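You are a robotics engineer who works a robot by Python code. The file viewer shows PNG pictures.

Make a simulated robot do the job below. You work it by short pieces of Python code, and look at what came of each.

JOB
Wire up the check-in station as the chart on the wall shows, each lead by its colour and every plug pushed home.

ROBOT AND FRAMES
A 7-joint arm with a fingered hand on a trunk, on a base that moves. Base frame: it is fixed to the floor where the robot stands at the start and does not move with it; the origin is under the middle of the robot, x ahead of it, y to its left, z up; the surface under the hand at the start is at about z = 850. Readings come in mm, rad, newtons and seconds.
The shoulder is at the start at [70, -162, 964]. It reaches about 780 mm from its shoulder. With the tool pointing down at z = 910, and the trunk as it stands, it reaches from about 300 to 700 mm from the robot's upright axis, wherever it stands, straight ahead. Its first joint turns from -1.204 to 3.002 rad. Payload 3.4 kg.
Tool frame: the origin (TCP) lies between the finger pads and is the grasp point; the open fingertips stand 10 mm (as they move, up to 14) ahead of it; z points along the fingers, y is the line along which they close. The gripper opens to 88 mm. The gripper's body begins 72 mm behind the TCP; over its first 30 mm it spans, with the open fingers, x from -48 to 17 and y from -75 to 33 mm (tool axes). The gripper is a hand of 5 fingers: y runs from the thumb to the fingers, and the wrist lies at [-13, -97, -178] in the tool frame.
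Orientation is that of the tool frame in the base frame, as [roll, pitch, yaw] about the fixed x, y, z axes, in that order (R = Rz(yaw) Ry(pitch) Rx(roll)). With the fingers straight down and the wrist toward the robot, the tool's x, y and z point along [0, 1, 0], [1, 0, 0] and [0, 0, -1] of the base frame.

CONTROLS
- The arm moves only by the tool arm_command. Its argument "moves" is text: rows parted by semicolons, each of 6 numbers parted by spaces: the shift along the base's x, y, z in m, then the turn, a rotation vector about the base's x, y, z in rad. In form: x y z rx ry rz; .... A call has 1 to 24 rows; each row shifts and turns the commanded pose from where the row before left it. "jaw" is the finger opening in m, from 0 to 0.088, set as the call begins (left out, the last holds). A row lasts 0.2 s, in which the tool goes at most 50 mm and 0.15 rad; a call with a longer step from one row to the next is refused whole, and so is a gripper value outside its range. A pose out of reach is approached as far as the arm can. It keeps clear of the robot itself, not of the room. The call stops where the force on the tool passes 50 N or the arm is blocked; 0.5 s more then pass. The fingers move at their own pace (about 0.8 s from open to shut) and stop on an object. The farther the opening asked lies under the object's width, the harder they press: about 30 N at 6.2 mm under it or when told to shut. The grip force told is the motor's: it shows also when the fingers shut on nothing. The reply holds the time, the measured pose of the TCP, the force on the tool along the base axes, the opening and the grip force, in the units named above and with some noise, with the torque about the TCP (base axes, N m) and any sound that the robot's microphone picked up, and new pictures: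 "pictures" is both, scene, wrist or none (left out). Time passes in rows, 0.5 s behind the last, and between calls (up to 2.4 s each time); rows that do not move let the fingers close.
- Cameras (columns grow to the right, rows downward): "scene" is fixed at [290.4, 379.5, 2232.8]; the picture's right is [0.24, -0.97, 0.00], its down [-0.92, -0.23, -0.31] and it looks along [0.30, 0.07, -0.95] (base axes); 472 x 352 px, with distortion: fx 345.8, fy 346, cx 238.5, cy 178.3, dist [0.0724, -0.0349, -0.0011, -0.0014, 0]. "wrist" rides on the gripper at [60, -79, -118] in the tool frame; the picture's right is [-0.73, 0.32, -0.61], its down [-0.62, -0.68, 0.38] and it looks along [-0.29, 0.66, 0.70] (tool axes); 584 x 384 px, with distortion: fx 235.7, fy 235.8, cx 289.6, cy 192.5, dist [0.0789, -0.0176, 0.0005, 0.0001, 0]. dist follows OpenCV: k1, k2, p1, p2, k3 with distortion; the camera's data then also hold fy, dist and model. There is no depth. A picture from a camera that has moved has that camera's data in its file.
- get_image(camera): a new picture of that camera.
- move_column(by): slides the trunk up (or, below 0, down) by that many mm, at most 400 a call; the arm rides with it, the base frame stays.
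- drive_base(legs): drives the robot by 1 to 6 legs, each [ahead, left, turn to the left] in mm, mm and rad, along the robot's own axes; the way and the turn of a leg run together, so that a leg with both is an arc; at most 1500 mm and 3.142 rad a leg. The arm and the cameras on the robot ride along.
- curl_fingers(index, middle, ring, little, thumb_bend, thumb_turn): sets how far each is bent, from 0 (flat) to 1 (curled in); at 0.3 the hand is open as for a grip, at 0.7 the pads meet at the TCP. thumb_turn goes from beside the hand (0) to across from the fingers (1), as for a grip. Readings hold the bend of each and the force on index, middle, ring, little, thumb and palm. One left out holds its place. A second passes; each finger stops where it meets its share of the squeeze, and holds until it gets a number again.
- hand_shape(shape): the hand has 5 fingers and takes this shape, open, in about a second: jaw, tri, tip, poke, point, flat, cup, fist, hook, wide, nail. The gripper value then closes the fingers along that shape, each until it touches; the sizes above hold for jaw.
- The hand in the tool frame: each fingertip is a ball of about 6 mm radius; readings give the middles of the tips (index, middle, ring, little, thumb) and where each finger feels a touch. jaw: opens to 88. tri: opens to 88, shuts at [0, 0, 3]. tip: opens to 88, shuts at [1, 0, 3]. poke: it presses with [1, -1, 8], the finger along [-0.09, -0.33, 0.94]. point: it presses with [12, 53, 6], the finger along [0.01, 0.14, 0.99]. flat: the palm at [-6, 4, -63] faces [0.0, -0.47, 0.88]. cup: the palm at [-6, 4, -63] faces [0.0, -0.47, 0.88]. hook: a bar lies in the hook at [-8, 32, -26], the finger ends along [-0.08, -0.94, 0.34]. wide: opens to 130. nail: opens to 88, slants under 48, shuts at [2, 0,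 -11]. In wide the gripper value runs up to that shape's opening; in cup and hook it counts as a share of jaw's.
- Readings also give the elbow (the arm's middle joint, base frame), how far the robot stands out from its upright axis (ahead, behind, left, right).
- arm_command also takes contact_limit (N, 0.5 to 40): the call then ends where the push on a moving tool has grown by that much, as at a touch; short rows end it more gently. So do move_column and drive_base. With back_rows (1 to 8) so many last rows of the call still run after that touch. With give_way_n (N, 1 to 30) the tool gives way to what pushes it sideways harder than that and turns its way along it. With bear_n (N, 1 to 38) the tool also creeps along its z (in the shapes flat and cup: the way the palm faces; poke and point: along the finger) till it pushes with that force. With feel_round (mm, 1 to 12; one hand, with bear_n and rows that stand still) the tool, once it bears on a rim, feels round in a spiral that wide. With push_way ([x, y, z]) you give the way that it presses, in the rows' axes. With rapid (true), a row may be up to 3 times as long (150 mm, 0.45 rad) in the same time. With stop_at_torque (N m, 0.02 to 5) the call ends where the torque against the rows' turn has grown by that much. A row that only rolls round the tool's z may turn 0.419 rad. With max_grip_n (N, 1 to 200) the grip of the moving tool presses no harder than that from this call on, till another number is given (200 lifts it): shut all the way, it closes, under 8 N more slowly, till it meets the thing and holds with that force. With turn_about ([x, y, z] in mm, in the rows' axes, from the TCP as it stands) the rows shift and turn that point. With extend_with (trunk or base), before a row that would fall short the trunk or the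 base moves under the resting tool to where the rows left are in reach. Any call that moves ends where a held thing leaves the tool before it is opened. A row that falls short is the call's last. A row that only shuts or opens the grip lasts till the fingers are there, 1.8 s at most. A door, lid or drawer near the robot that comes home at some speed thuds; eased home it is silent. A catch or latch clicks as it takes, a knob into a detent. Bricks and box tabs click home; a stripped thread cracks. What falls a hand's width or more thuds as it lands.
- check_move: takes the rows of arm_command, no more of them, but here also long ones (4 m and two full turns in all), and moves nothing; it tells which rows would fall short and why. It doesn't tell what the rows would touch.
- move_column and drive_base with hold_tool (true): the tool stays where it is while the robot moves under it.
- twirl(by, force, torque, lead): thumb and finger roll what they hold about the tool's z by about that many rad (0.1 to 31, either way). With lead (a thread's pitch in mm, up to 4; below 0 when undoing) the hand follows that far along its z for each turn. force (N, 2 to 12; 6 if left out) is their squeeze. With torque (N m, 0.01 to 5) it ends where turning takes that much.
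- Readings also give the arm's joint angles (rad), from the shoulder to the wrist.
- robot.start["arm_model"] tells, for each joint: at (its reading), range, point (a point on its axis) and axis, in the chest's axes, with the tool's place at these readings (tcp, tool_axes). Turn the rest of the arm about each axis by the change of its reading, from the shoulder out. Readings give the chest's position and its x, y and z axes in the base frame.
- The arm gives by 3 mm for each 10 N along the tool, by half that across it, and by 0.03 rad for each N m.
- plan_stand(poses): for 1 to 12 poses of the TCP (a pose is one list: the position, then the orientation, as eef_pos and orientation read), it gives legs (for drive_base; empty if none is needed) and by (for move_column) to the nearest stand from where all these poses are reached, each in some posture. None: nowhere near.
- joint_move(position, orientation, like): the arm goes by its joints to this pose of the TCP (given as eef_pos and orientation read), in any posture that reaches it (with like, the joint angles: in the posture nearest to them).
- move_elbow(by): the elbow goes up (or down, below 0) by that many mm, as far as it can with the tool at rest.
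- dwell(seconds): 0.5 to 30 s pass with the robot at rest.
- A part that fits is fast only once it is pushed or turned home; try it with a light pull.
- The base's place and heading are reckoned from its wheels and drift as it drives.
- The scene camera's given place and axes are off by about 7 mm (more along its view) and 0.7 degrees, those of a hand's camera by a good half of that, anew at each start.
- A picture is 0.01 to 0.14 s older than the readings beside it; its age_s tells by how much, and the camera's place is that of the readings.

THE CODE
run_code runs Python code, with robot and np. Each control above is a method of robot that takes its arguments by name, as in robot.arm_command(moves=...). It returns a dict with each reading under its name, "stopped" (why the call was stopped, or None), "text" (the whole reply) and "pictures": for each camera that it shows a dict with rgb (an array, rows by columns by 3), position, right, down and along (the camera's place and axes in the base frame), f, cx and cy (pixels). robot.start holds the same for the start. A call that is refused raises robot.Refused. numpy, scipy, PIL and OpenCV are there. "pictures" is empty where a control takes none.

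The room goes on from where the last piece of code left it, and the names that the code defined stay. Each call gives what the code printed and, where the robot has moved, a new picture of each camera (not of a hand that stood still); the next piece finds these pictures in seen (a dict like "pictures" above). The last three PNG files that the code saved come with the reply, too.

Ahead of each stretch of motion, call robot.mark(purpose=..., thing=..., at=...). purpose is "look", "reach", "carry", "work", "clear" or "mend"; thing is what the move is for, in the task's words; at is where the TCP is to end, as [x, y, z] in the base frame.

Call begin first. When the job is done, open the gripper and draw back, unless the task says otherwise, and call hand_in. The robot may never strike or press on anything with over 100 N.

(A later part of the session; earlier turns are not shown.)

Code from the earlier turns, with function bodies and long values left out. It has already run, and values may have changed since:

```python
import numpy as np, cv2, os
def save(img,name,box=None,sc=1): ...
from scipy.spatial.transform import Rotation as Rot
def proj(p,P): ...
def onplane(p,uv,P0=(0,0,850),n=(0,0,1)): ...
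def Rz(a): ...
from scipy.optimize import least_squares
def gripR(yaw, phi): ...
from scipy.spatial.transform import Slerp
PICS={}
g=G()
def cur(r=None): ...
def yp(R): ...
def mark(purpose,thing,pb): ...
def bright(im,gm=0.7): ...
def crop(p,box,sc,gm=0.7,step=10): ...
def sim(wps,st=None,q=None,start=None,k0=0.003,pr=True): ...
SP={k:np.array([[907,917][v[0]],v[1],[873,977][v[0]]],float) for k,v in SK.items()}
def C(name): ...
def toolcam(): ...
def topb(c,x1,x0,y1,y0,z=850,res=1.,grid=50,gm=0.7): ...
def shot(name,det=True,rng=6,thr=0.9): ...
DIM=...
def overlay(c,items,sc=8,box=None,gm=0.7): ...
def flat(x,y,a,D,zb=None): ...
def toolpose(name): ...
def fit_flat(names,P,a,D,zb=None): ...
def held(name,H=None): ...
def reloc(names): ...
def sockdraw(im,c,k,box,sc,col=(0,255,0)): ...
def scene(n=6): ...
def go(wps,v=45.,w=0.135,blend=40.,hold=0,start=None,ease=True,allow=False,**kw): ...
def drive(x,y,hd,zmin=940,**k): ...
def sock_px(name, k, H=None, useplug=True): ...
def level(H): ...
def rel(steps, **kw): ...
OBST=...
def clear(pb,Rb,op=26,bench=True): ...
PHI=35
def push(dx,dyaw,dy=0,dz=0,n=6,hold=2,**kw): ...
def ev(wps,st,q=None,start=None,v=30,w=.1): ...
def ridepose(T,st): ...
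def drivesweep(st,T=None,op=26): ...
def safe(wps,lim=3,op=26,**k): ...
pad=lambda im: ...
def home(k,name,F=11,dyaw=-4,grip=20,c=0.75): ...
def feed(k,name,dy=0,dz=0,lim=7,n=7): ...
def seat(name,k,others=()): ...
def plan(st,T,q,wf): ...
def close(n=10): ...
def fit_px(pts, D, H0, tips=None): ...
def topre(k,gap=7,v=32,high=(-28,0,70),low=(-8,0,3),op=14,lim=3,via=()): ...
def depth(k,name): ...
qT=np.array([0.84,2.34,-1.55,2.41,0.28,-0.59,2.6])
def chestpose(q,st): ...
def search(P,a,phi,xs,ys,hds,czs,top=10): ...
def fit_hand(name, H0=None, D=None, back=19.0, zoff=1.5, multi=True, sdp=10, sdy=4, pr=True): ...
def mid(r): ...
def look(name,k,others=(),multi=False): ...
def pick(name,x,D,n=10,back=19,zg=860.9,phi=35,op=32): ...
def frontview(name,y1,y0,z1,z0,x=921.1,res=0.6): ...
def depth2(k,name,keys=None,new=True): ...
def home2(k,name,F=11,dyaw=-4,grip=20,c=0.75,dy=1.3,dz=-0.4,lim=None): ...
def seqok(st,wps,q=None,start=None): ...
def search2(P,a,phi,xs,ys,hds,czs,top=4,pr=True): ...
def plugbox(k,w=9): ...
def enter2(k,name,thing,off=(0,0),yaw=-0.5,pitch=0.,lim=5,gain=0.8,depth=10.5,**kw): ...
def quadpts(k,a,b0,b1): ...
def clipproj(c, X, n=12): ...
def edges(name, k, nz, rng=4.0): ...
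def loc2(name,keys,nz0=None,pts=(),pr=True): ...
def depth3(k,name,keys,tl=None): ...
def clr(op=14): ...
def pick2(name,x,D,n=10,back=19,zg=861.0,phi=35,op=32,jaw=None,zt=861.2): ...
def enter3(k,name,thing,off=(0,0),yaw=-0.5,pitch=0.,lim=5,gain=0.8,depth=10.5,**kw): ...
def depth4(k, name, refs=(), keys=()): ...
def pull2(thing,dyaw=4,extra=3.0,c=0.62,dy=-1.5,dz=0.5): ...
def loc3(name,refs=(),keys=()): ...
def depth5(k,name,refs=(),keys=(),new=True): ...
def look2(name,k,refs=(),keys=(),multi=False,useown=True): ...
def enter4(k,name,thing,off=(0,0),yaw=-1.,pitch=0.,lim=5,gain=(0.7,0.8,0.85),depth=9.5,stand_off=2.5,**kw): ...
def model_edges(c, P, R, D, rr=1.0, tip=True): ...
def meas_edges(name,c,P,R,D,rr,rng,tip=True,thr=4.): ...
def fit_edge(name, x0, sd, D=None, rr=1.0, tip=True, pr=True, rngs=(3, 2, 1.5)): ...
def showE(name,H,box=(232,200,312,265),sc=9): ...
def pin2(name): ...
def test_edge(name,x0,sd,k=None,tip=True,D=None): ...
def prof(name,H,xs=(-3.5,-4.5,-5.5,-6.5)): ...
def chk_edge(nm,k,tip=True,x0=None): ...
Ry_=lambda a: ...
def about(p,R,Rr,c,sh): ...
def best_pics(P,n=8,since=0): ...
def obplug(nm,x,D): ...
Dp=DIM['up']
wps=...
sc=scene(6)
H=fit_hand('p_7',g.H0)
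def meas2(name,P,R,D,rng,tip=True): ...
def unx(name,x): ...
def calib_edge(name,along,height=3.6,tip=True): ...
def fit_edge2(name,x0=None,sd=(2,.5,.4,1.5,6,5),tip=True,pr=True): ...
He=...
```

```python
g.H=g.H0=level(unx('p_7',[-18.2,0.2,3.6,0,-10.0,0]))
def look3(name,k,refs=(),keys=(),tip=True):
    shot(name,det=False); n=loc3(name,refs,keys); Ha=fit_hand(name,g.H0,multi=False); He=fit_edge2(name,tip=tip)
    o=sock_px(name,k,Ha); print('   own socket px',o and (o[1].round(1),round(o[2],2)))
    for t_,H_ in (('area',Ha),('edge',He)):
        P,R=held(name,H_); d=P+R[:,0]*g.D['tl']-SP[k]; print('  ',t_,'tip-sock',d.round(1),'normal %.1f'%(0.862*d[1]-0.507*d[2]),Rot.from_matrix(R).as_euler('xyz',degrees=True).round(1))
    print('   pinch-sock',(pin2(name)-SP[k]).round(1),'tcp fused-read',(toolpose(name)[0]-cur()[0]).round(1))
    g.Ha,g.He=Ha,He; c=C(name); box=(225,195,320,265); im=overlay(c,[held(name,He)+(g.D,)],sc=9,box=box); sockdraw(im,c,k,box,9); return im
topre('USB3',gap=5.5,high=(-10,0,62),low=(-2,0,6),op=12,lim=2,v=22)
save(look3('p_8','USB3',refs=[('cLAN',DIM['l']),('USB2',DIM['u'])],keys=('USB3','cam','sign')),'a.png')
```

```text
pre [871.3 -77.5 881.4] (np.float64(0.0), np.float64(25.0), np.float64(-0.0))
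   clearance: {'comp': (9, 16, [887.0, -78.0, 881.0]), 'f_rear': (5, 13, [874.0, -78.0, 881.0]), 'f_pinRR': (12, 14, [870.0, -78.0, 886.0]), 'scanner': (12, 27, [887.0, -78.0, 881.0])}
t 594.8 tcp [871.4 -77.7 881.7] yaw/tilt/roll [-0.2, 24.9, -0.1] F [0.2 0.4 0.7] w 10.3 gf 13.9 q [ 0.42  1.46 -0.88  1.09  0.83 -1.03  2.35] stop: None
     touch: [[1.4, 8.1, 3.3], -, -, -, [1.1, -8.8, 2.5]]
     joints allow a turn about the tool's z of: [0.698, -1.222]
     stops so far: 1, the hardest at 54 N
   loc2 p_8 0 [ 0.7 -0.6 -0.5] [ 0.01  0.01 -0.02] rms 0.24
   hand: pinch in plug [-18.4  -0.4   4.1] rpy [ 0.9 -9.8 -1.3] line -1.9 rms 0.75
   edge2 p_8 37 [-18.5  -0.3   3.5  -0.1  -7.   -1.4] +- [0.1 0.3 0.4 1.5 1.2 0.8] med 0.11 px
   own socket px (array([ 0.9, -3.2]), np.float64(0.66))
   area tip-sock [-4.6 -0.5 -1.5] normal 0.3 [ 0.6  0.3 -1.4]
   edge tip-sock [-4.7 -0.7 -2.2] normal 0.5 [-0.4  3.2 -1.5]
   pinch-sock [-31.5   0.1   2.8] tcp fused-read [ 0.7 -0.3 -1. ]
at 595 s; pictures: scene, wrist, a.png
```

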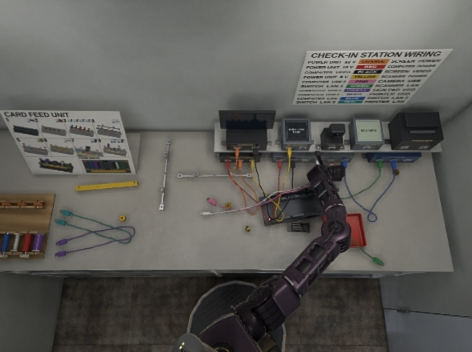

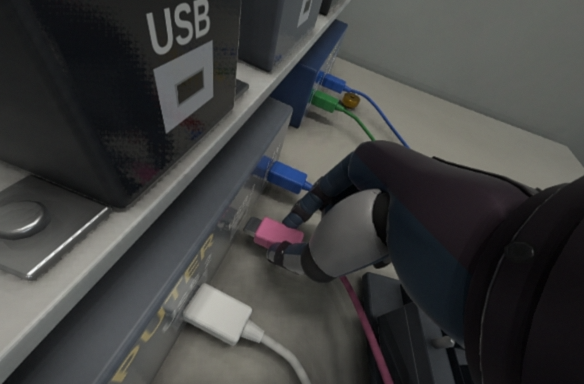

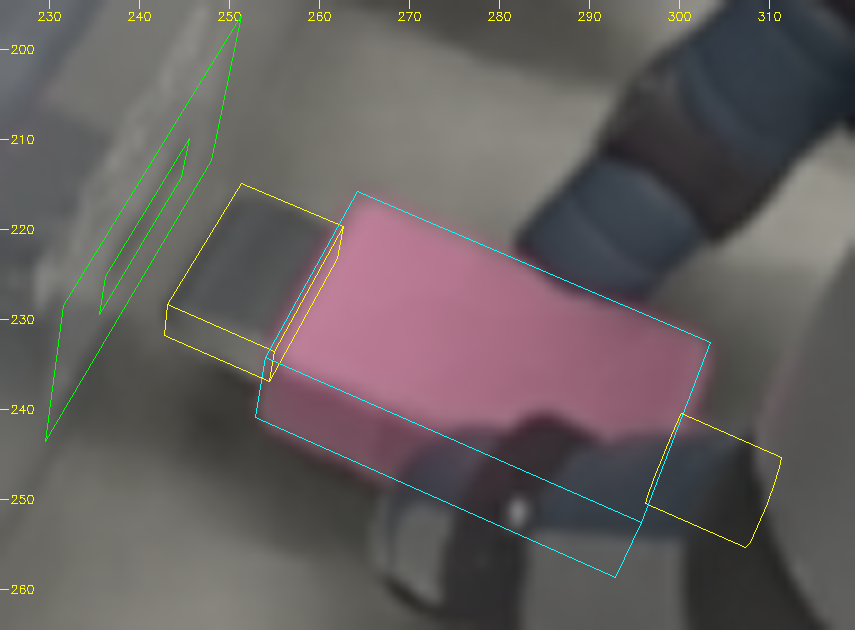

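```python
def blendH(a,b,t=0.5):
    return (a[0]*(1-t)+b[0]*t,Slerp([0,1],Rot.from_matrix([a[1],b[1]]))(t).as_matrix())
g.H=blendH(g.Ha,g.He)
enter4('USB3','p_8','pink lead: plug into COMPUTER USB 3',off=(0.7,-0.2),yaw=-1.4,lim=4.5,gain=(0.,0.7,0.9),depth=8.0,stand_off=3.5)
RFp=[('cLAN',DIM['l']),('USB2',DIM['u'])]
im=depth5('USB3','p_9',refs=RFp,keys=('cam','sign')); save(im,'a.png')
```

```text
corr [4.6 1.3 1.7] [ 0.  -1.2  0. ]
t 597.5 tcp [879.1 -76.5 882.7] yaw/tilt/roll [-0.3, 26.0, -0.2] F [-3.4 -0.8  0.3] w 10.2 gf 14.5 q [ 0.44  1.43 -0.87  1.05  0.8  -1.03  2.33] stop: stopped in row 9: the force on the tool changed by as much as was asked; the commanded pose now lies on the row's line, as far along as the tool got
     touch: [[-0.7, 7.1, 3.0], -, -, -, [-1.3, -9.3, 3.2]]
     joints allow a turn about the tool's z of: [0.524, -1.222]
     stops so far: 1, the hardest at 54 N
     stopped in row 9: the force on the tool changed by as much as was asked; the commanded pose now lies on the row's line, as far along as the tool got
    [13.6, 0.0, 0.0, 0.1, 13.0, 0.0] [0.1, 11.3, 2.4] [-0.5, -13.1, 2.0]
   loc2 p_9 0 [ 0.4 -1.5 -0.6] [ 0.03 -0.   -0.03] rms 0.40
   [3 refs] gap 6.1 depth 2.5 off [0.  1.1] tip [2.5 0.  1.5] rpy [-0.3 -2.6 -0.2] pinch [879.9 -75.7 880.6] tcp [880.2 -77.9 882.8]
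at 598 s; pictures: scene, wrist, a.png
```

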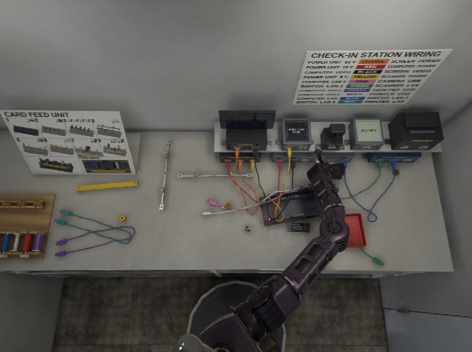

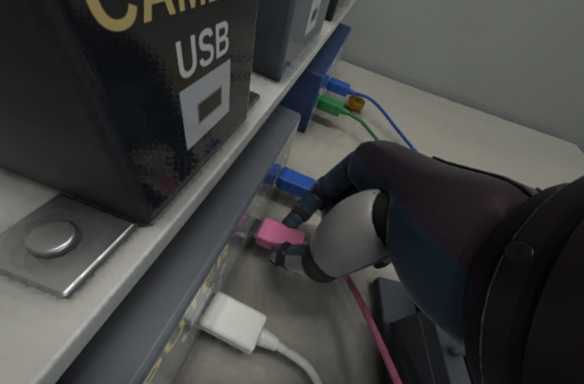

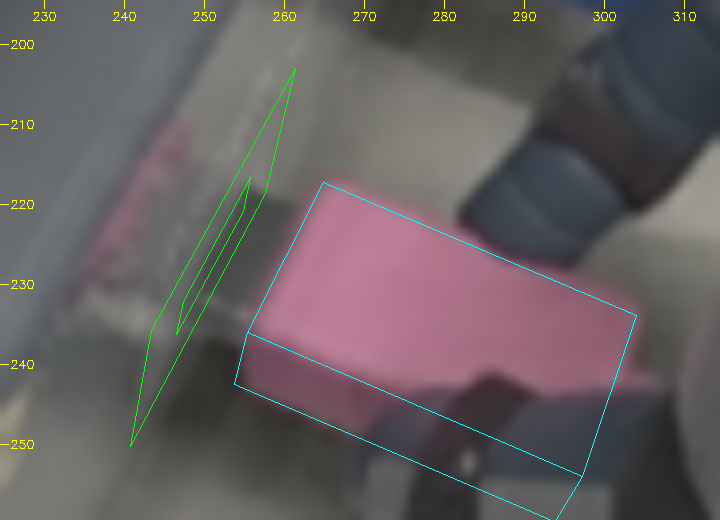

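```python
p1,R1=cur(); safe([(p1+[9,1,0],Rz(np.radians(-4))@R1)],op=12,blend=1,lim=2)
mark('work','pink lead: push the plug home in COMPUTER USB 3',p1+[6,1,0])
r=push(11.3,-4,dy=1.2,dz=-1.5,n=7,hold=2,contact_limit=14,max_grip_n=15,jaw=0.0)
im=depth5('USB3','p_10',refs=RFp,keys=('cam','sign')); save(im,'a.png')
```

```text
clearance: {'comp': (8, 16, [888.0, -76.0, 883.0]), 'f_rear': (8, 13, [879.0, -77.0, 883.0]), 'scanner': (11, 27, [888.0, -76.0, 883.0])}
t 599.6 tcp [887.8 -75.9 881.4] yaw/tilt/roll [-4.3, 26.0, -0.3] F [-11.4  -0.7   0.6] w 10.7 gf 15.3 q [ 0.53  1.35 -0.84  0.93  0.75 -1.1   2.28] stop: None
     mean force: [-9.72, -2.98, 0.71]
     touch: [[1.2, 9.2, 3.9], -, -, -, [-0.9, -7.2, 2.0]]
     joints allow a turn about the tool's z of: [0.349, -1.222]
     heard: snap
     stops so far: 1, the hardest at 54 N
    [15.1, 0.0, 0.0, 0.1, 14.6, 0.0] [1.0, 12.4, 4.0] [-1.7, -12.4, 3.1] M [-0.034 -0.013 -0.05 ]
   pinch [889.  -76.  878.1] line 2.2
   loc2 p_10 0 [ 1.  -1.4 -0.1] [ 0.02  0.   -0.03] rms 0.36
   [3 refs] gap -3.1 depth 11.7 off [-0.8  0.2] tip [11.7 -1.2  0.4] rpy [ 0.2 -1.  -2.5] pinch [889.  -76.  878.1] tcp [888.3 -77.5 881.6]
at 600 s; pictures: scene, wrist, a.png
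```

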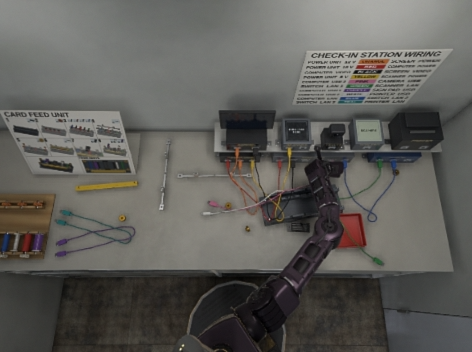

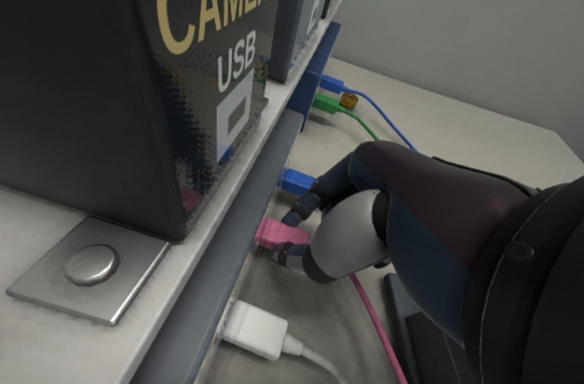

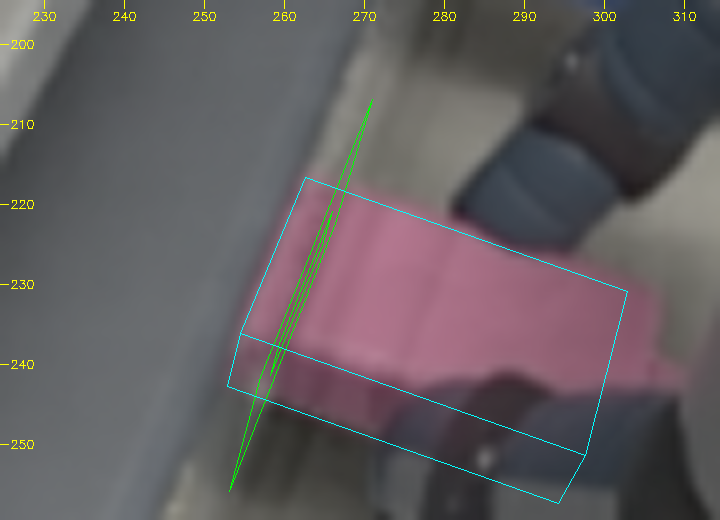

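```python
pull2('pink lead in COMPUTER USB 3',dyaw=4,extra=3.0,dy=-1.5,dz=0.3)
im=depth5('USB3','p_11',refs=RFp,keys=('cam','sign')); save(im,'a.png')
sc=scene(10); save(topb(sc,880,520,560,150,res=0.35),'b.png')
```

```text
t 600.9 tcp [883.3 -77.4 880.4] yaw/tilt/roll [-0.2, 26.0, -0.2] F [ 0.7  0.1 -1. ] w 10.8 gf 14.7 q [ 0.44  1.42 -0.86  1.03  0.79 -1.02  2.32] stop: None
     mean force: [1.15, -0.29, -0.86]
     touch: [[1.9, 8.1, 4.2], -, -, -, [2.4, -9.4, 2.5]]
     joints allow a turn about the tool's z of: [0.524, -1.047]
     stops so far: 1, the hardest at 54 N
    [13.6, 0.0, 0.0, 0.1, 13.1, 0.0] [2.3, 10.9, 3.8] [2.8, -11.5, 2.2] M [-0.018 -0.037  0.05 ]
   pinch [887.  -77.1 878.8] line 0.5
   PULL [ 1.1 -0.5 -0.9] pinch moved -2.1
   loc2 p_11 0 [ 1.  -0.9 -0.4] [ 0.04 -0.01 -0.04] rms 0.43
   [3 refs] gap 0.2 depth 8.4 off [-0.4 -0.5] tip [ 8.4 -0.5  0.1] rpy [ 1.5 -3.6 -1.1] pinch [887.  -77.1 878.8] tcp [884.2 -77.3 880.2]
at 601 s; pictures: scene, wrist, a.png, b.png
```

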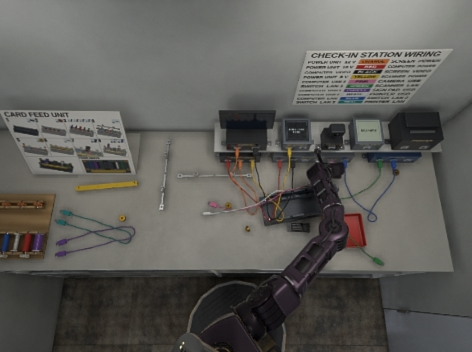

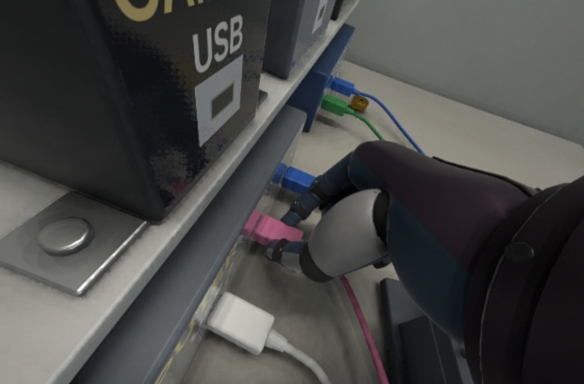

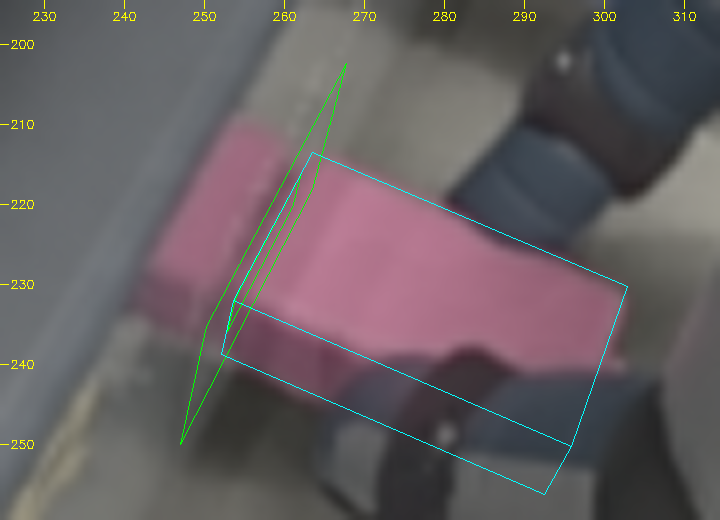

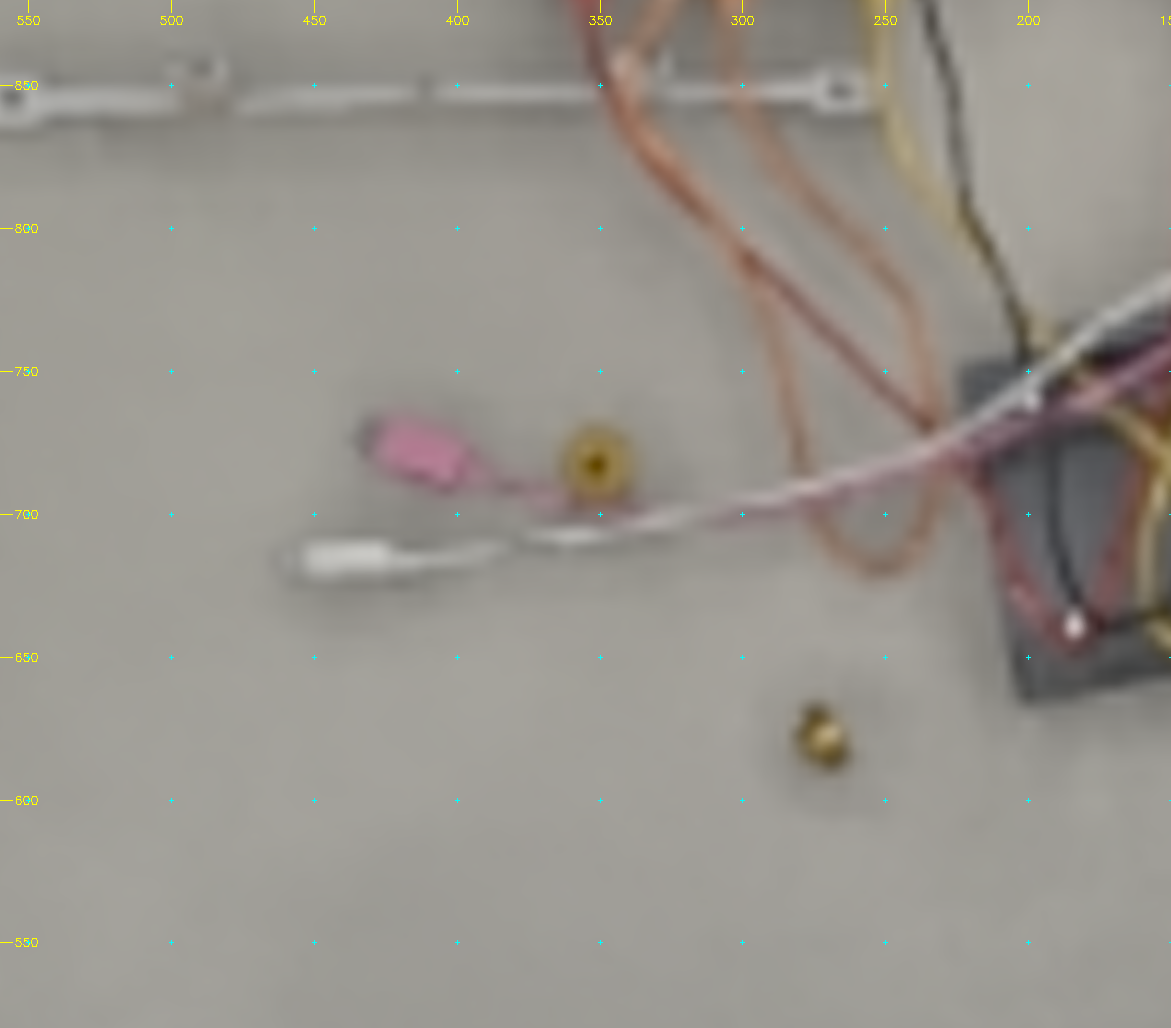

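```python
plugbox('USB3'); print({k:OBST[k][0].round() for k in OBST if k.startswith('nut')})
nk=[k for k in OBST if k.startswith('nut') and abs(OBST[k][0][1]-288)<5][0]; ob_nut=OBST.pop(nk); print(nk,ob_nut[1])
for a in (10,20,35,50,70,105):
  for ph in (15,30):
    cl=clear(np.array([628,248,874.]),gripR(a,ph),0); print(a,ph,{k:(round(float(v[0])),int(v[1])) for k,v in cl.items() if v[0]<25})
for ys in (560,620,680):
  for hd in (26,36):
    st=(183,ys,hd,1194); s=chestpose(qT,st)
    for a in (20,35):
      wps=[(np.array([625,255,930.]),gripR(a,25)),(np.array([628,250,874.]),gripR(a,25)),(np.array([620,275,874.]),gripR(a,25)),(np.array([660,380,930.]),gripR(70,33)),(np.array([690,435,861.]),gripR(90,33))]
      o=ev(wps,st,q=qT,start=s); print(st,a,[(round(k[0]),float(round(k[1],2))) for k in o])
```

```text
{'nut1': array([ 860., -345.,  832.]), 'nut2': array([717., 355., 832.]), 'nut3': array([613., 288., 832.]), 'nut4': array([662., 775., 832.])}
nut3 [12. 12. 32.]
10 15 {'f_front': (18, 6)}
10 30 {'f_front': (21, 6)}
20 15 {'f_front': (14, 6), 'f_pinFL': (24, 6)}
20 30 {'f_front': (16, 6)}
35 15 {'f_front': (10, 6), 'f_pinFL': (20, 6)}
35 30 {'f_front': (9, 6), 'f_pinFL': (20, 6)}
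50 15 {'f_front': (7, 9), 'f_pinFL': (17, 9)}
50 30 {'f_front': (7, 9), 'f_plate': (20, 9), 'f_pinFL': (17, 9)}
70 15 {'f_front': (2, 12), 'f_pinFL': (10, 12)}
70 30 {'f_front': (1, 9), 'f_plate': (18, 9), 'f_pinFL': (10, 12)}
105 15 {'f_front': (2, 11), 'f_pinFL': (3, 14)}
105 30 {'f_front': (-3, 11), 'f_plate': (19, 12), 'f_pinFL': (-6, 14)}
(183, 560, 26, 1194) 20 [(0, 0.06), (0, 0.05), (0, 0.02), (0, 0.02), (0, 0.19)]
(183, 560, 26, 1194) 35 [(0, 0.1), (0, 0.13), (0, 0.17), (0, 0.15), (0, 0.19)]
(183, 560, 36, 1194) 20 [(0, 0.07), (0, 0.03), (0, 0.03), (0, 0.05), (0, 0.19)]
(183, 560, 36, 1194) 35 [(0, 0.1), (0, 0.14), (0, 0.19), (0, 0.16), (0, 0.19)]
(183, 620, 26, 1194) 20 [(0, 0.1), (0, 0.11), (0, 0.09), (0, 0.1), (0, 0.32)]
(183, 620, 26, 1194) 35 [(0, 0.1), (0, 0.23), (0, 0.23), (0, 0.24), (0, 0.32)]
(183, 620, 36, 1194) 20 [(0, 0.1), (0, 0.15), (0, 0.17), (0, 0.19), (0, 0.29)]
(183, 620, 36, 1194) 35 [(0, 0.1), (0, 0.24), (0, 0.29), (0, 0.3), (0, 0.3)]
(183, 680, 26, 1194) 20 [(0, 0.1), (0, 0.17), (0, 0.17), (0, 0.18), (0, 0.33)]
(183, 680, 26, 1194) 35 [(0, 0.1), (0, 0.31), (0, 0.31), (0, 0.32), (0, 0.34)]
(183, 680, 36, 1194) 20 [(0, 0.1), (0, 0.23), (0, 0.25), (0, 0.26), (0, 0.28)]
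(183, 680, 36, 1194) 35 [(0, 0.1), (0, 0.21), (0, 0.27), (0, 0.25), (0, 0.28)]
at 601 s; pictures: none, as the robot has not moved
```

```python
p1,R1=cur(); st=(183,620,36,1194); S0=(np.array([650,262,990.]),gripR(28,28)); Tr=ridepose(S0,st); print(Tr[0],yp(Tr[1]))
wps=[(p1+[-3,0,26],R1),(np.array([850,-70,965.]),gripR(2,28)),(np.array([760,-50,1005.]),gripR(14,28)),Tr]
q,mm,ww=sim(wps)
ob=OBST.pop('p_USB3'); safe(wps,op=25,blend=25); OBST['p_USB3']=ob; assert drivesweep(st[:3],T=Tr)>20
mark('clear','pink lead',wps[0][0]); rel([(0.8,0,0.3),(0,0,0)],jaw=0.025)
go(wps[:1]+wps[1:],v=40,blend=25)
shot('n_0',rng=8,thr=.85)
mark('mend','brass nut tipped by the pink cord',[628,250,874])
drive(*st[:3]); shot('n_1',rng=12,thr=.85); reloc(['n_1'])
uv=proj(C('n_1'),[622,272,863])[0].astype(int); print(uv)
save(crop(C('n_1'),[uv[0]-40,min(uv[1]-32,320),uv[0]+40,min(uv[1]+32,384)],10,0.7),'a.png')
```

```text
[652.25788273 -36.68873795 990.        ] (np.float64(28.0), np.float64(28.0), np.float64(-0.0))
   [880. -77. 906.] err 0.0 marg 0.36 [ 0.45  1.47 -0.84  1.07  0.83 -1.05  2.29] elbow [ 547.    8. 1156.] low 1137.0
   [850. -70. 965.] err 0.0 marg 0.36 [ 0.37  1.75 -0.92  1.41  0.94 -1.02  2.47] elbow [ 520.  -15. 1233.] low 1156.0
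   [ 760.  -50. 1005.] err 0.0 marg 0.31 [ 0.45  2.14 -1.22  1.92  0.81 -0.78  2.7 ] elbow [ 453.  -22. 1330.] low 1233.0
   [652. -37. 990.] err 0.0 marg 0.19 [ 0.79  2.38 -1.68  2.25  0.34 -0.65  2.75] elbow [ 354.  -44. 1336.] low 1330.0
   clearance: {'f_rear': (10, 13, [883.0, -77.0, 880.0])}
   drive: clearance (62, 'f_pinFL', 16, [651.0, 170.0, 990.0]) base x max 185 hand [[652.0, -37.0, 990.0], [651.0, 124.0, 990.0], [650.0, 262.0, 990.0]]
t 602.5 tcp [882.5 -77.  882.3] yaw/tilt/roll [-0.2, 26.0, -0.2] F [0.6 0.2 0.3] w 23.5 gf 0.0 q [ 0.44  1.42 -0.86  1.03  0.79 -1.03  2.31] stop: None
     joints allow a turn about the tool's z of: [0.524, -1.047]
     stops so far: 1, the hardest at 54 N
    [0.0, 0.1, 0.0, 0.0, 0.1, 0.0] [0.9, 18.7, 3.9] [1.5, -19.0, 3.2]
t 605.6 tcp [652.7 -37.5 990.1] yaw/tilt/roll [27.9, 28.2, 0.1] F [ 0.4 -0.2 -0.3] w 23.5 gf 0.2 q [ 0.87  2.39 -1.69  2.27  0.38 -0.69  2.67] stop: None
     joints allow a turn about the tool's z of: [2.618, -6.283]
     stops so far: 1, the hardest at 54 N
n_0  USB1(0.2,-0.2|0.96) USB2(-5.2,-6.2|0.20) USB3(-0.8,8.0|0.19) cLAN(0.2,8.0|0.42) LAN1(1.0,-0.2|0.62) LAN2(0.2,0.0|0.59) LAN3(0.0,0.0|0.95) cam(0.2,-0.2|0.98) sign(0.2,-0.2|0.96) prUSB(0.5,0.0|0.99) prLAN(0.5,0.0|0.96)
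t 608.1 tcp [650.3 257.2 991. ] yaw/tilt/roll [27.7, 28.2, -0.1] F [-1.3  0.2  0.2] w 23.5 gf 0.0 q [ 0.87  2.39 -1.69  2.27  0.38 -0.69  2.67] stop: None
     stops so far: 1, the hardest at 54 N
   stand [ 183.1  617.6   35.6 1195.3]
n_1  PU19(-2.8,-0.8|0.47) PU12(-5.2,-1.0|0.59) PU5(-5.8,-1.0|0.56) cPOW(-6.0,-1.0|0.61) cVID(-6.0,11.0|0.47) USB1(-7.2,-1.8|0.54) USB2(-8.8,-6.8|0.23) USB3(-8.2,-4.0|0.30) cLAN(-9.2,-2.0|0.43) LAN1(-11.8,-3.2|0.55) LAN2(-12.0,-2.8|0.44) LAN3(-12.0,-2.2|0.70) sPOW(-5.0,-0.8|0.62) sVID(-5.5,0.0|0.56) scPOW(-6.2,-0.8|0.55) scLAN(-7.5,-1.0|0.96) cam(-8.5,-1.0|0.98) sign(-10.2,-1.2|0.93) prUSB(-12.0,-1.2|0.93) prLAN(-12.0,-1.2|0.77)
   odo 1.62 [8.4 4.  0. ] rms 0.16
[276 327]
at 608 s; pictures: scene, wrist, a.png
```

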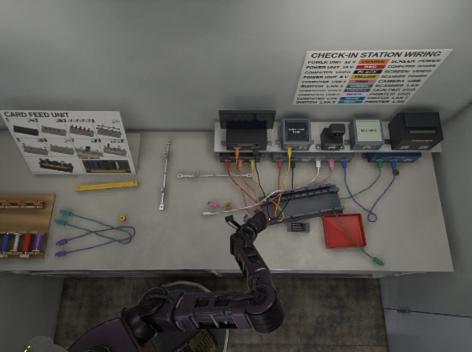

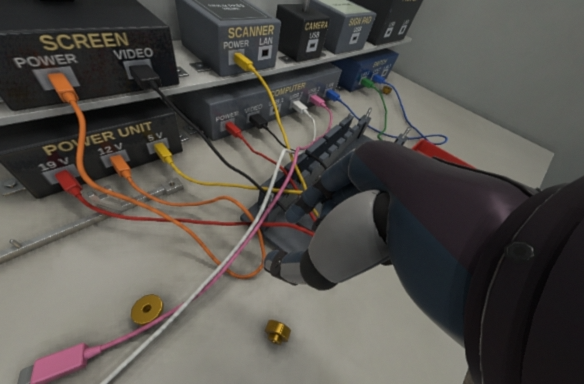

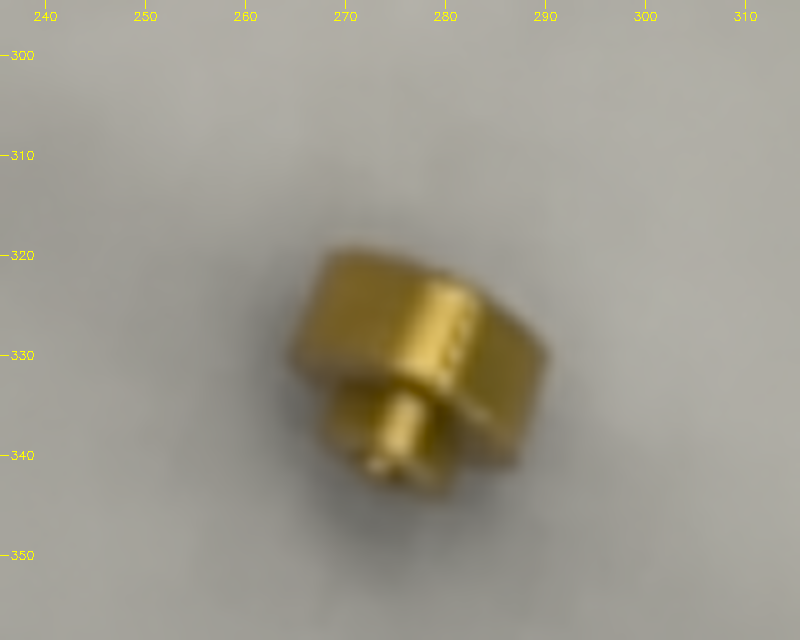

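```python
from scipy.optimize import minimize
def nut_polys(c,top,u,R=11,t=9,r=6,l=6):
    u=np.array(u,float); u/=np.linalg.norm(u); a=np.cross(u,[0.3,0.1,1.]); a/=np.linalg.norm(a); b=np.cross(u,a); th=np.arange(24)*np.pi/12
    ring=lambda cen,rad:cen+rad*(np.cos(th)[:,None]*a+np.sin(th)[:,None]*b)
    h=lambda X:cv2.convexHull(proj(c,X).astype(np.float32))[:,0,:].astype(float)
    return [h(np.r_[ring(top,R),ring(top-u*t,R)]),h(np.r_[ring(top-u*t,r),ring(top-u*(t+l),r)])]
def nut_mask(c,box):
    I=c['rgb'][box[1]:box[3],box[0]:box[2]].astype(np.float32); return np.clip(((I[...,0]-I[...,2])/(I[...,0]+I[...,2]+10)-0.08)/0.32,0,1)
def nut_render(pl,box,ss=6):
    m=np.zeros(((box[3]-box[1])*ss,(box[2]-box[0])*ss),np.uint8)
    for q in pl: cv2.fillConvexPoly(m,np.round((((q-box[:2])+.5)*ss-.5)*16).astype(np.int32),255,cv2.LINE_AA,4)
    return cv2.GaussianBlur(cv2.resize(m,(box[2]-box[0],box[3]-box[1]),interpolation=cv2.INTER_AREA).astype(np.float32)/255,(0,0),0.8)
def lying(x,R,t):
    hd,tl=np.radians(x[2]),np.radians(x[3]); d=np.array([np.cos(hd),np.sin(hd),0]); u=-d*np.cos(tl)+[0,0,np.sin(tl)]
    return np.array([x[0],x[1],850.6+R*np.cos(tl)+t*np.sin(tl)]),u
c=C('n_1'); box=np.array([250,305,305,360]); M=nut_mask(c,box)
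f=lambda x:((nut_render(nut_polys(c,*lying(x,x[4],x[5]),x[4],x[5],x[6],x[7]),box)-M)**2).sum()
best=None
for tl in (0,20,38):
    s=minimize(f,[624,266,115,tl,11,9,6,6],method='Nelder-Mead',options=dict(maxfev=2500,xatol=.02,fatol=.01,initial_simplex=np.r_[[[624,266,115,tl,11,9,6,6]],np.array([624,266,115,tl,11,9,6,6])+np.diag([3,3,10,8,1,1,1,1])])); print(s.x.round(1),round(s.fun,1))
    if best is None or s.fun<best.fun: best=s
x=best.x; im=crop(c,box,12,0.7)
for q in nut_polys(c,*lying(x,x[4],x[5]),*x[4:]): cv2.polylines(im,[np.round((q-box[:2]+.5)*12).astype(np.int32)],True,(0,255,255),1)
c2=C('w_2_g'); uv=proj(c2,[662,775,860])[0].astype(int); b2=np.array([uv[0]-27,uv[1]-27,uv[0]+28,uv[1]+28]); M2=nut_mask(c2,b2)
f2=lambda x:((nut_render(nut_polys(c2,np.array([x[0],x[1],850.6+x[3]+x[5]]),[0,0,1],*x[2:]),b2)-M2)**2).sum()+0.3*(x[4]-6)**2+0.3*(x[5]-6)**2
s2=minimize(f2,[662,775,11,9,6,6],method='Nelder-Mead',options=dict(maxfev=1500,initial_simplex=np.r_[[[662,775,11,9,6,6]],np.array([662,775,11,9,6,6])+np.diag([4,4,1,1,1,1])])); print(s2.x.round(1))
save(np.hstack([im,crop(c2,b2,12,0.7)]),'a.png'); xn=x
```

```text
[621.9 268.  116.1   2.7  11.4   9.2   6.8   4.8] 3.1
[621.3 269.2 115.3  -6.4  11.6   6.5   6.7   5.4] 1.7
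[621.7 269.  117.9  28.6  11.4   7.8   6.7   5.1] 1.9
[659.3 765.4  11.4   9.    6.2   4.7]
at 608 s; pictures: a.png
```

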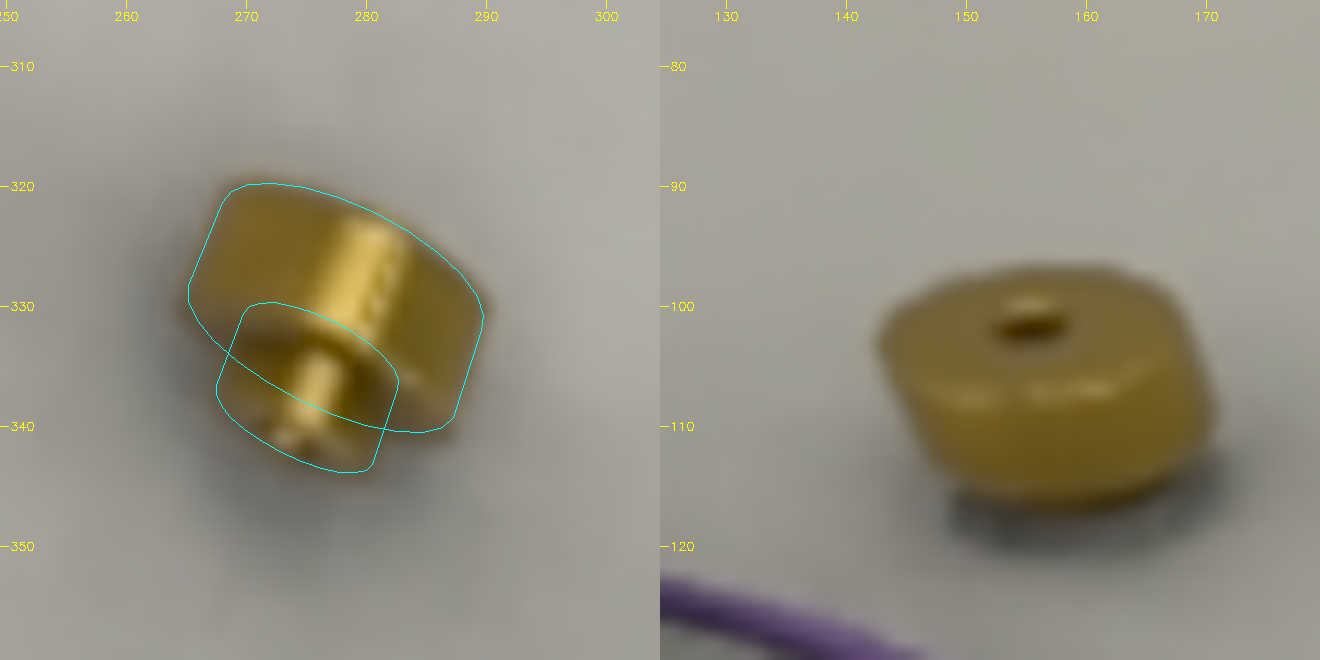

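```python
dn=np.array([np.cos(np.radians(116)),np.sin(np.radians(116)),0]); Rn=gripR(26,26); itip=np.array([0.3,26.3,2.8])
ball=lambda s,z:(np.array([621.7,268.5,z])+dn*s-Rn@itip,Rn)
t0=toolpose('n_1')
wps=[ball(-11.5,905),ball(-11.5,872.3)]; w2=[ball(-5,872.3),ball(2,873.8),ball(7,876)]
sim(wps+w2[-1:]); safe(wps+w2,op=40,start=t0,blend=5)
mark('mend','brass nut: stand it on its collar again',w2[-1][0])
r=go(wps,v=30,blend=10,start=t0,hold=1,jaw=0.040); print(r['fingertips'])
shot('n_2',det=False); c=C('n_2'); uv=proj(c,[620,272,862])[0].astype(int); box=np.array([uv[0]-40,uv[1]-40,uv[0]+40,uv[1]+40]); im=crop(c,box,10,0.7)
for q in nut_polys(c,*lying([621.7,268.5,116,0],11.6,8.5),11.6,8.5,6.7,5): cv2.polylines(im,[np.round((q-box[:2]+.5)*10).astype(np.int32)],True,(0,255,255),1)
save(im,'a.png'); p_,R_=toolpose('n_2'); b=p_+R_@np.array(r['fingertips'][0]); print(b,(b-[621.7,268.5,0])@dn,np.cross(dn,b-[621.7,268.5,0])[2])
```

```text
[614. 281. 907.] err 0.0 marg 0.19 [ 1.13  2.26 -2.08  2.3   0.11 -0.9   2.78] elbow [ 349.  228. 1258.] low 1258.0
   [614. 281. 875.] err 0.0 marg 0.20 [ 1.27  2.2  -2.24  2.23  0.03 -0.92  2.8 ] elbow [ 355.  223. 1227.] low 1227.0
   [606. 298. 878.] err 0.0 marg 0.21 [ 1.31  2.22 -2.26  2.3   0.03 -1.    2.77] elbow [ 349.  223. 1222.] low 1222.0
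   clearance: all over 12
t 609.6 tcp [613.2 280.4 874.3] yaw/tilt/roll [26.3, 26.2, 0.2] F [ 0.2 -0.5  0.1] w 36.6 gf 0.2 q [ 1.31  2.23 -2.26  2.24  0.02 -0.94  2.77] stop: None
     joints allow a turn about the tool's z of: [1.222, -0.873]
     stops so far: 1, the hardest at 54 N
[[-0.1, 25.2, 4.4], [-6.7, -3.2, -39.2], [-21.2, -6.4, -45.9], [-31.5, -7.5, -51.6], [-1.3, -26.9, 2.3]]
[626.2108299  258.84269141 869.6545677 ] -10.657349141612418 0.17917838654520946
at 610 s; pictures: scene, wrist, a.png
```

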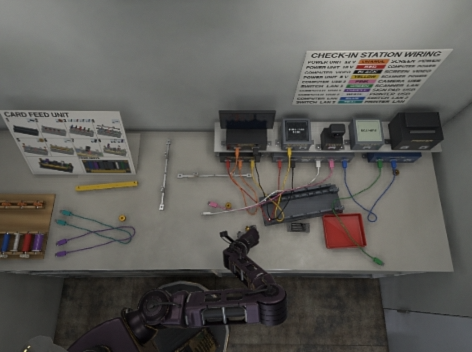

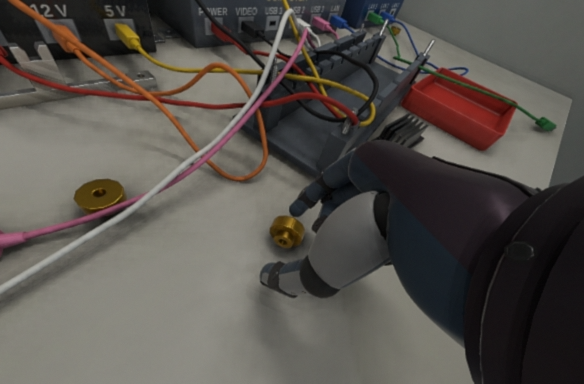

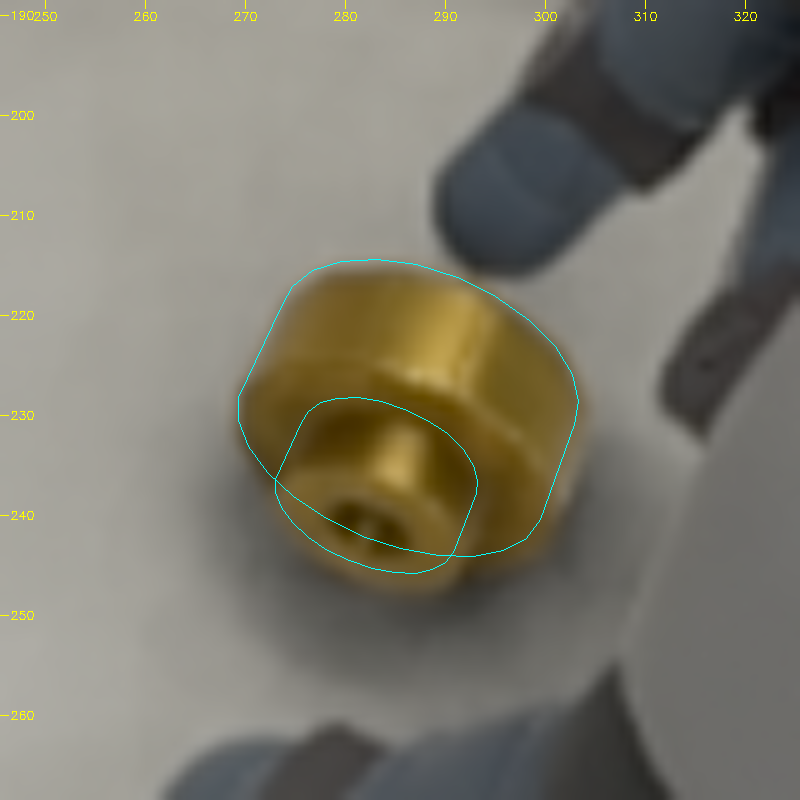

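```python
steps=[dn*3+[0,0,.8],dn*3+[0,0,.7],dn*2.5+[0,0,.7],dn*2.5+[0,0,.7],dn*2.5+[0,0,.7],dn*2.5+[0,0,.7],dn*2.5+[0,0,.8],dn*1.5+[0,0,1],np.zeros(3)]
r=rel(steps,contact_limit=4)
shot('n_3',det=False); save(crop(C('n_3'),[240,180,340,290],8,0.7),'a.png')
```

```text
t 611.6 tcp [603.7 298.9 880.7] yaw/tilt/roll [26.3, 26.1, 0.2] F [ 0.1 -0.   0.1] w 36.6 gf 0.0 q [ 1.31  2.23 -2.26  2.33  0.02 -1.02  2.77] stop: None
     joints allow a turn about the tool's z of: [1.047, -1.047]
     stops so far: 1, the hardest at 54 N
    [0.0, 0.1, 0.0, 0.1, 0.1, 0.0] [0.4, 25.5, 3.4] [-1.3, -26.9, 2.3]
at 612 s; pictures: scene, wrist, a.png
```

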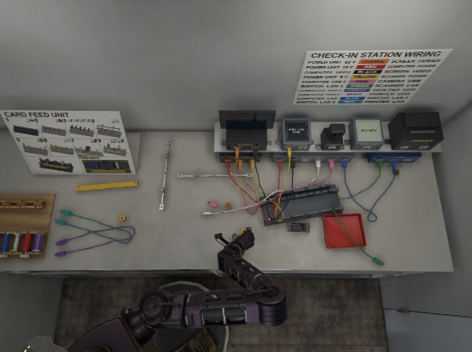

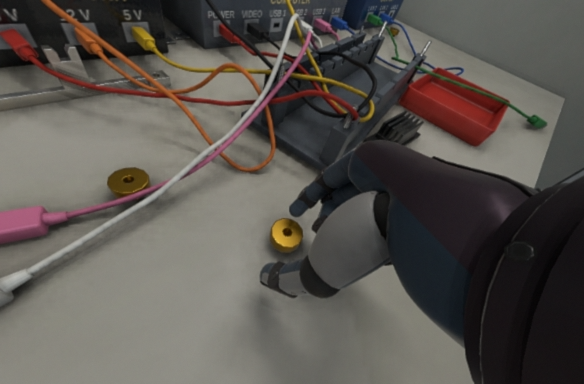

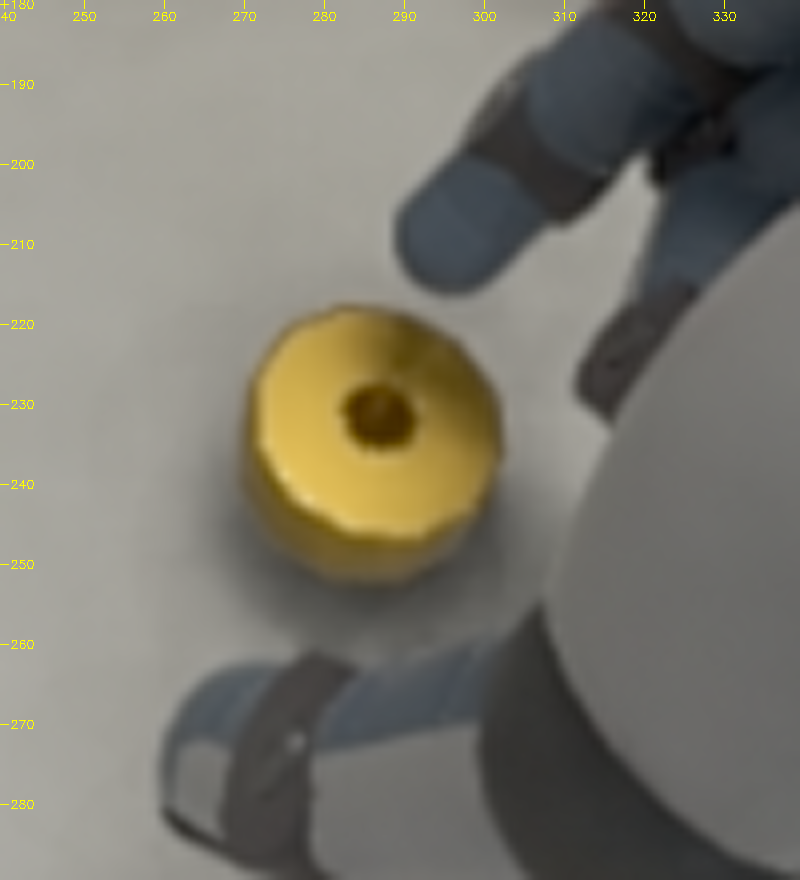

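```python
pn=onplane(C('n_3'),[286.7,231.5],864.3); print(pn); OBST['nut3']=(np.array([pn[0],pn[1],832.]),ob_nut[1],ob_nut[2]) if np.ndim(pn)==1 else (np.array([pn[0][0],pn[0][1],832.]),ob_nut[1],ob_nut[2])
p1,R1=cur(); Aw=(np.array([688,420,905.]),gripR(90,34))
wps=[(p1+[0,5,28],R1),(np.array([650,365,925.]),gripR(62,31)),Aw]
sim(wps); safe(wps,op=36,blend=25)
mark('reach','white lead: second plug',[690,435,861]); go(wps,v=40,blend=25,hold=1)
shot('w_11',det=False)
save(cv2.resize(bright(PICS['w_11']['rgb'],0.8)[160:320,200:420],None,fx=6,fy=6,interpolation=cv2.INTER_CUBIC),'a.png')
```

```text
[[611.13024637 289.23077083 864.3       ]]
   [604. 304. 909.] err 0.0 marg 0.13 [ 1.25  2.29 -2.13  2.38  0.12 -1.    2.69] elbow [ 333.  224. 1239.] low 1222.0
   [650. 365. 925.] err 0.0 marg 0.13 [ 1.17  2.24 -2.    2.23 -0.07 -0.4   2.51] elbow [ 352.  227. 1253.] low 1239.0
   [688. 420. 905.] err 0.0 marg 0.29 [ 1.25  2.03 -2.    1.94 -0.18  0.06  2.4 ] elbow [ 412.  232. 1221.] low 1221.0
   clearance: {'nut3': (8, 0, [604.0, 299.0, 881.0])}
t 614.2 tcp [688.5 419.1 904.2] yaw/tilt/roll [89.7, 33.9, -0.5] F [0.1 0.1 0.3] w 36.6 gf 0.1 q [ 1.25  2.03 -2.01  1.96 -0.16  0.04  2.37] stop: None
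     joints allow a turn about the tool's z of: [1.222, -1.396]
     stops so far: 1, the hardest at 54 N
at 614 s; pictures: scene, wrist, a.png
```

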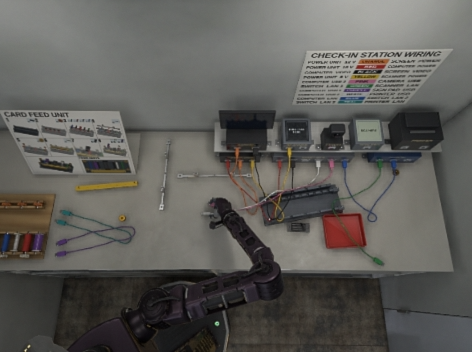

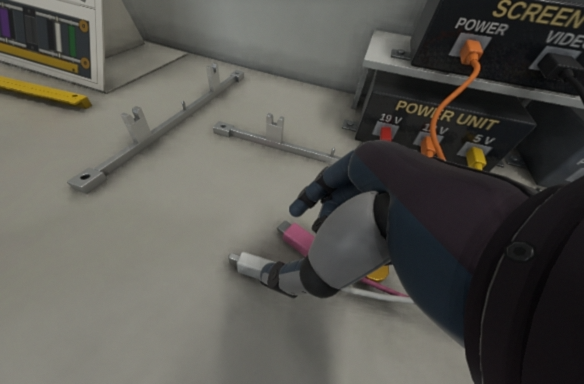

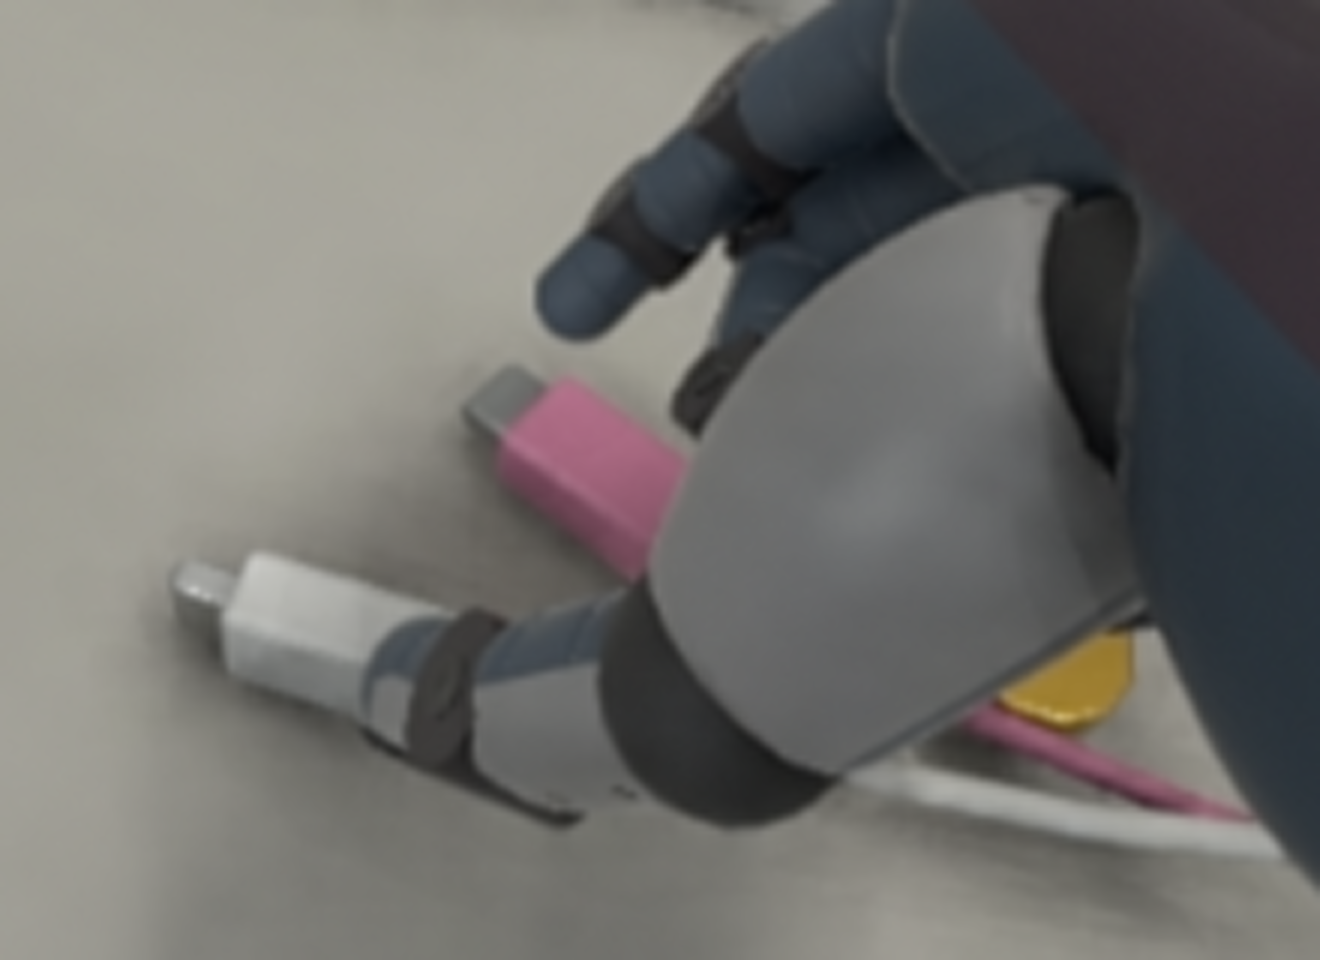

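```python
DIM['u']=dict(DIM['up']); Du=DIM['u']; Ds=dict(Du,W=Du['H'],H=Du['W'],tw=Du['th'],th=Du['tw'])
c=C('w_11'); print(onplane(c,[[240.5,257],[289,227]],862))
xw,e=fit_flat(['w_11'],(682,453),90,Ds); print(xw,e); xp,e=fit_flat(['w_11'],(725,426),72,Du); print(xp,e)
save(overlay(c,[flat(*xw,Ds)+(Ds,),flat(*xp,Du)+(Du,)],box=[220,210,320,290],sc=9),'a.png')
print(toolpose('w_11')[0],g.r['fingertips'])
```

```text
[[682.69178593 452.149101   862.        ]
 [723.5880421  425.49273867 862.        ]]
[680.05808848 451.71161003  93.31543768] 0.7109344592078505
[724.28725154 426.183487    72.19292746] 0.4075151875977174
[689.50888072 419.372543   903.75277784] [[0.4, 25.5, 3.4], [-6.7, -3.2, -39.2], [-21.2, -6.4, -45.9], [-31.5, -7.5, -51.6], [-1.3, -26.9, 2.3]]
at 614 s; pictures: a.png
```

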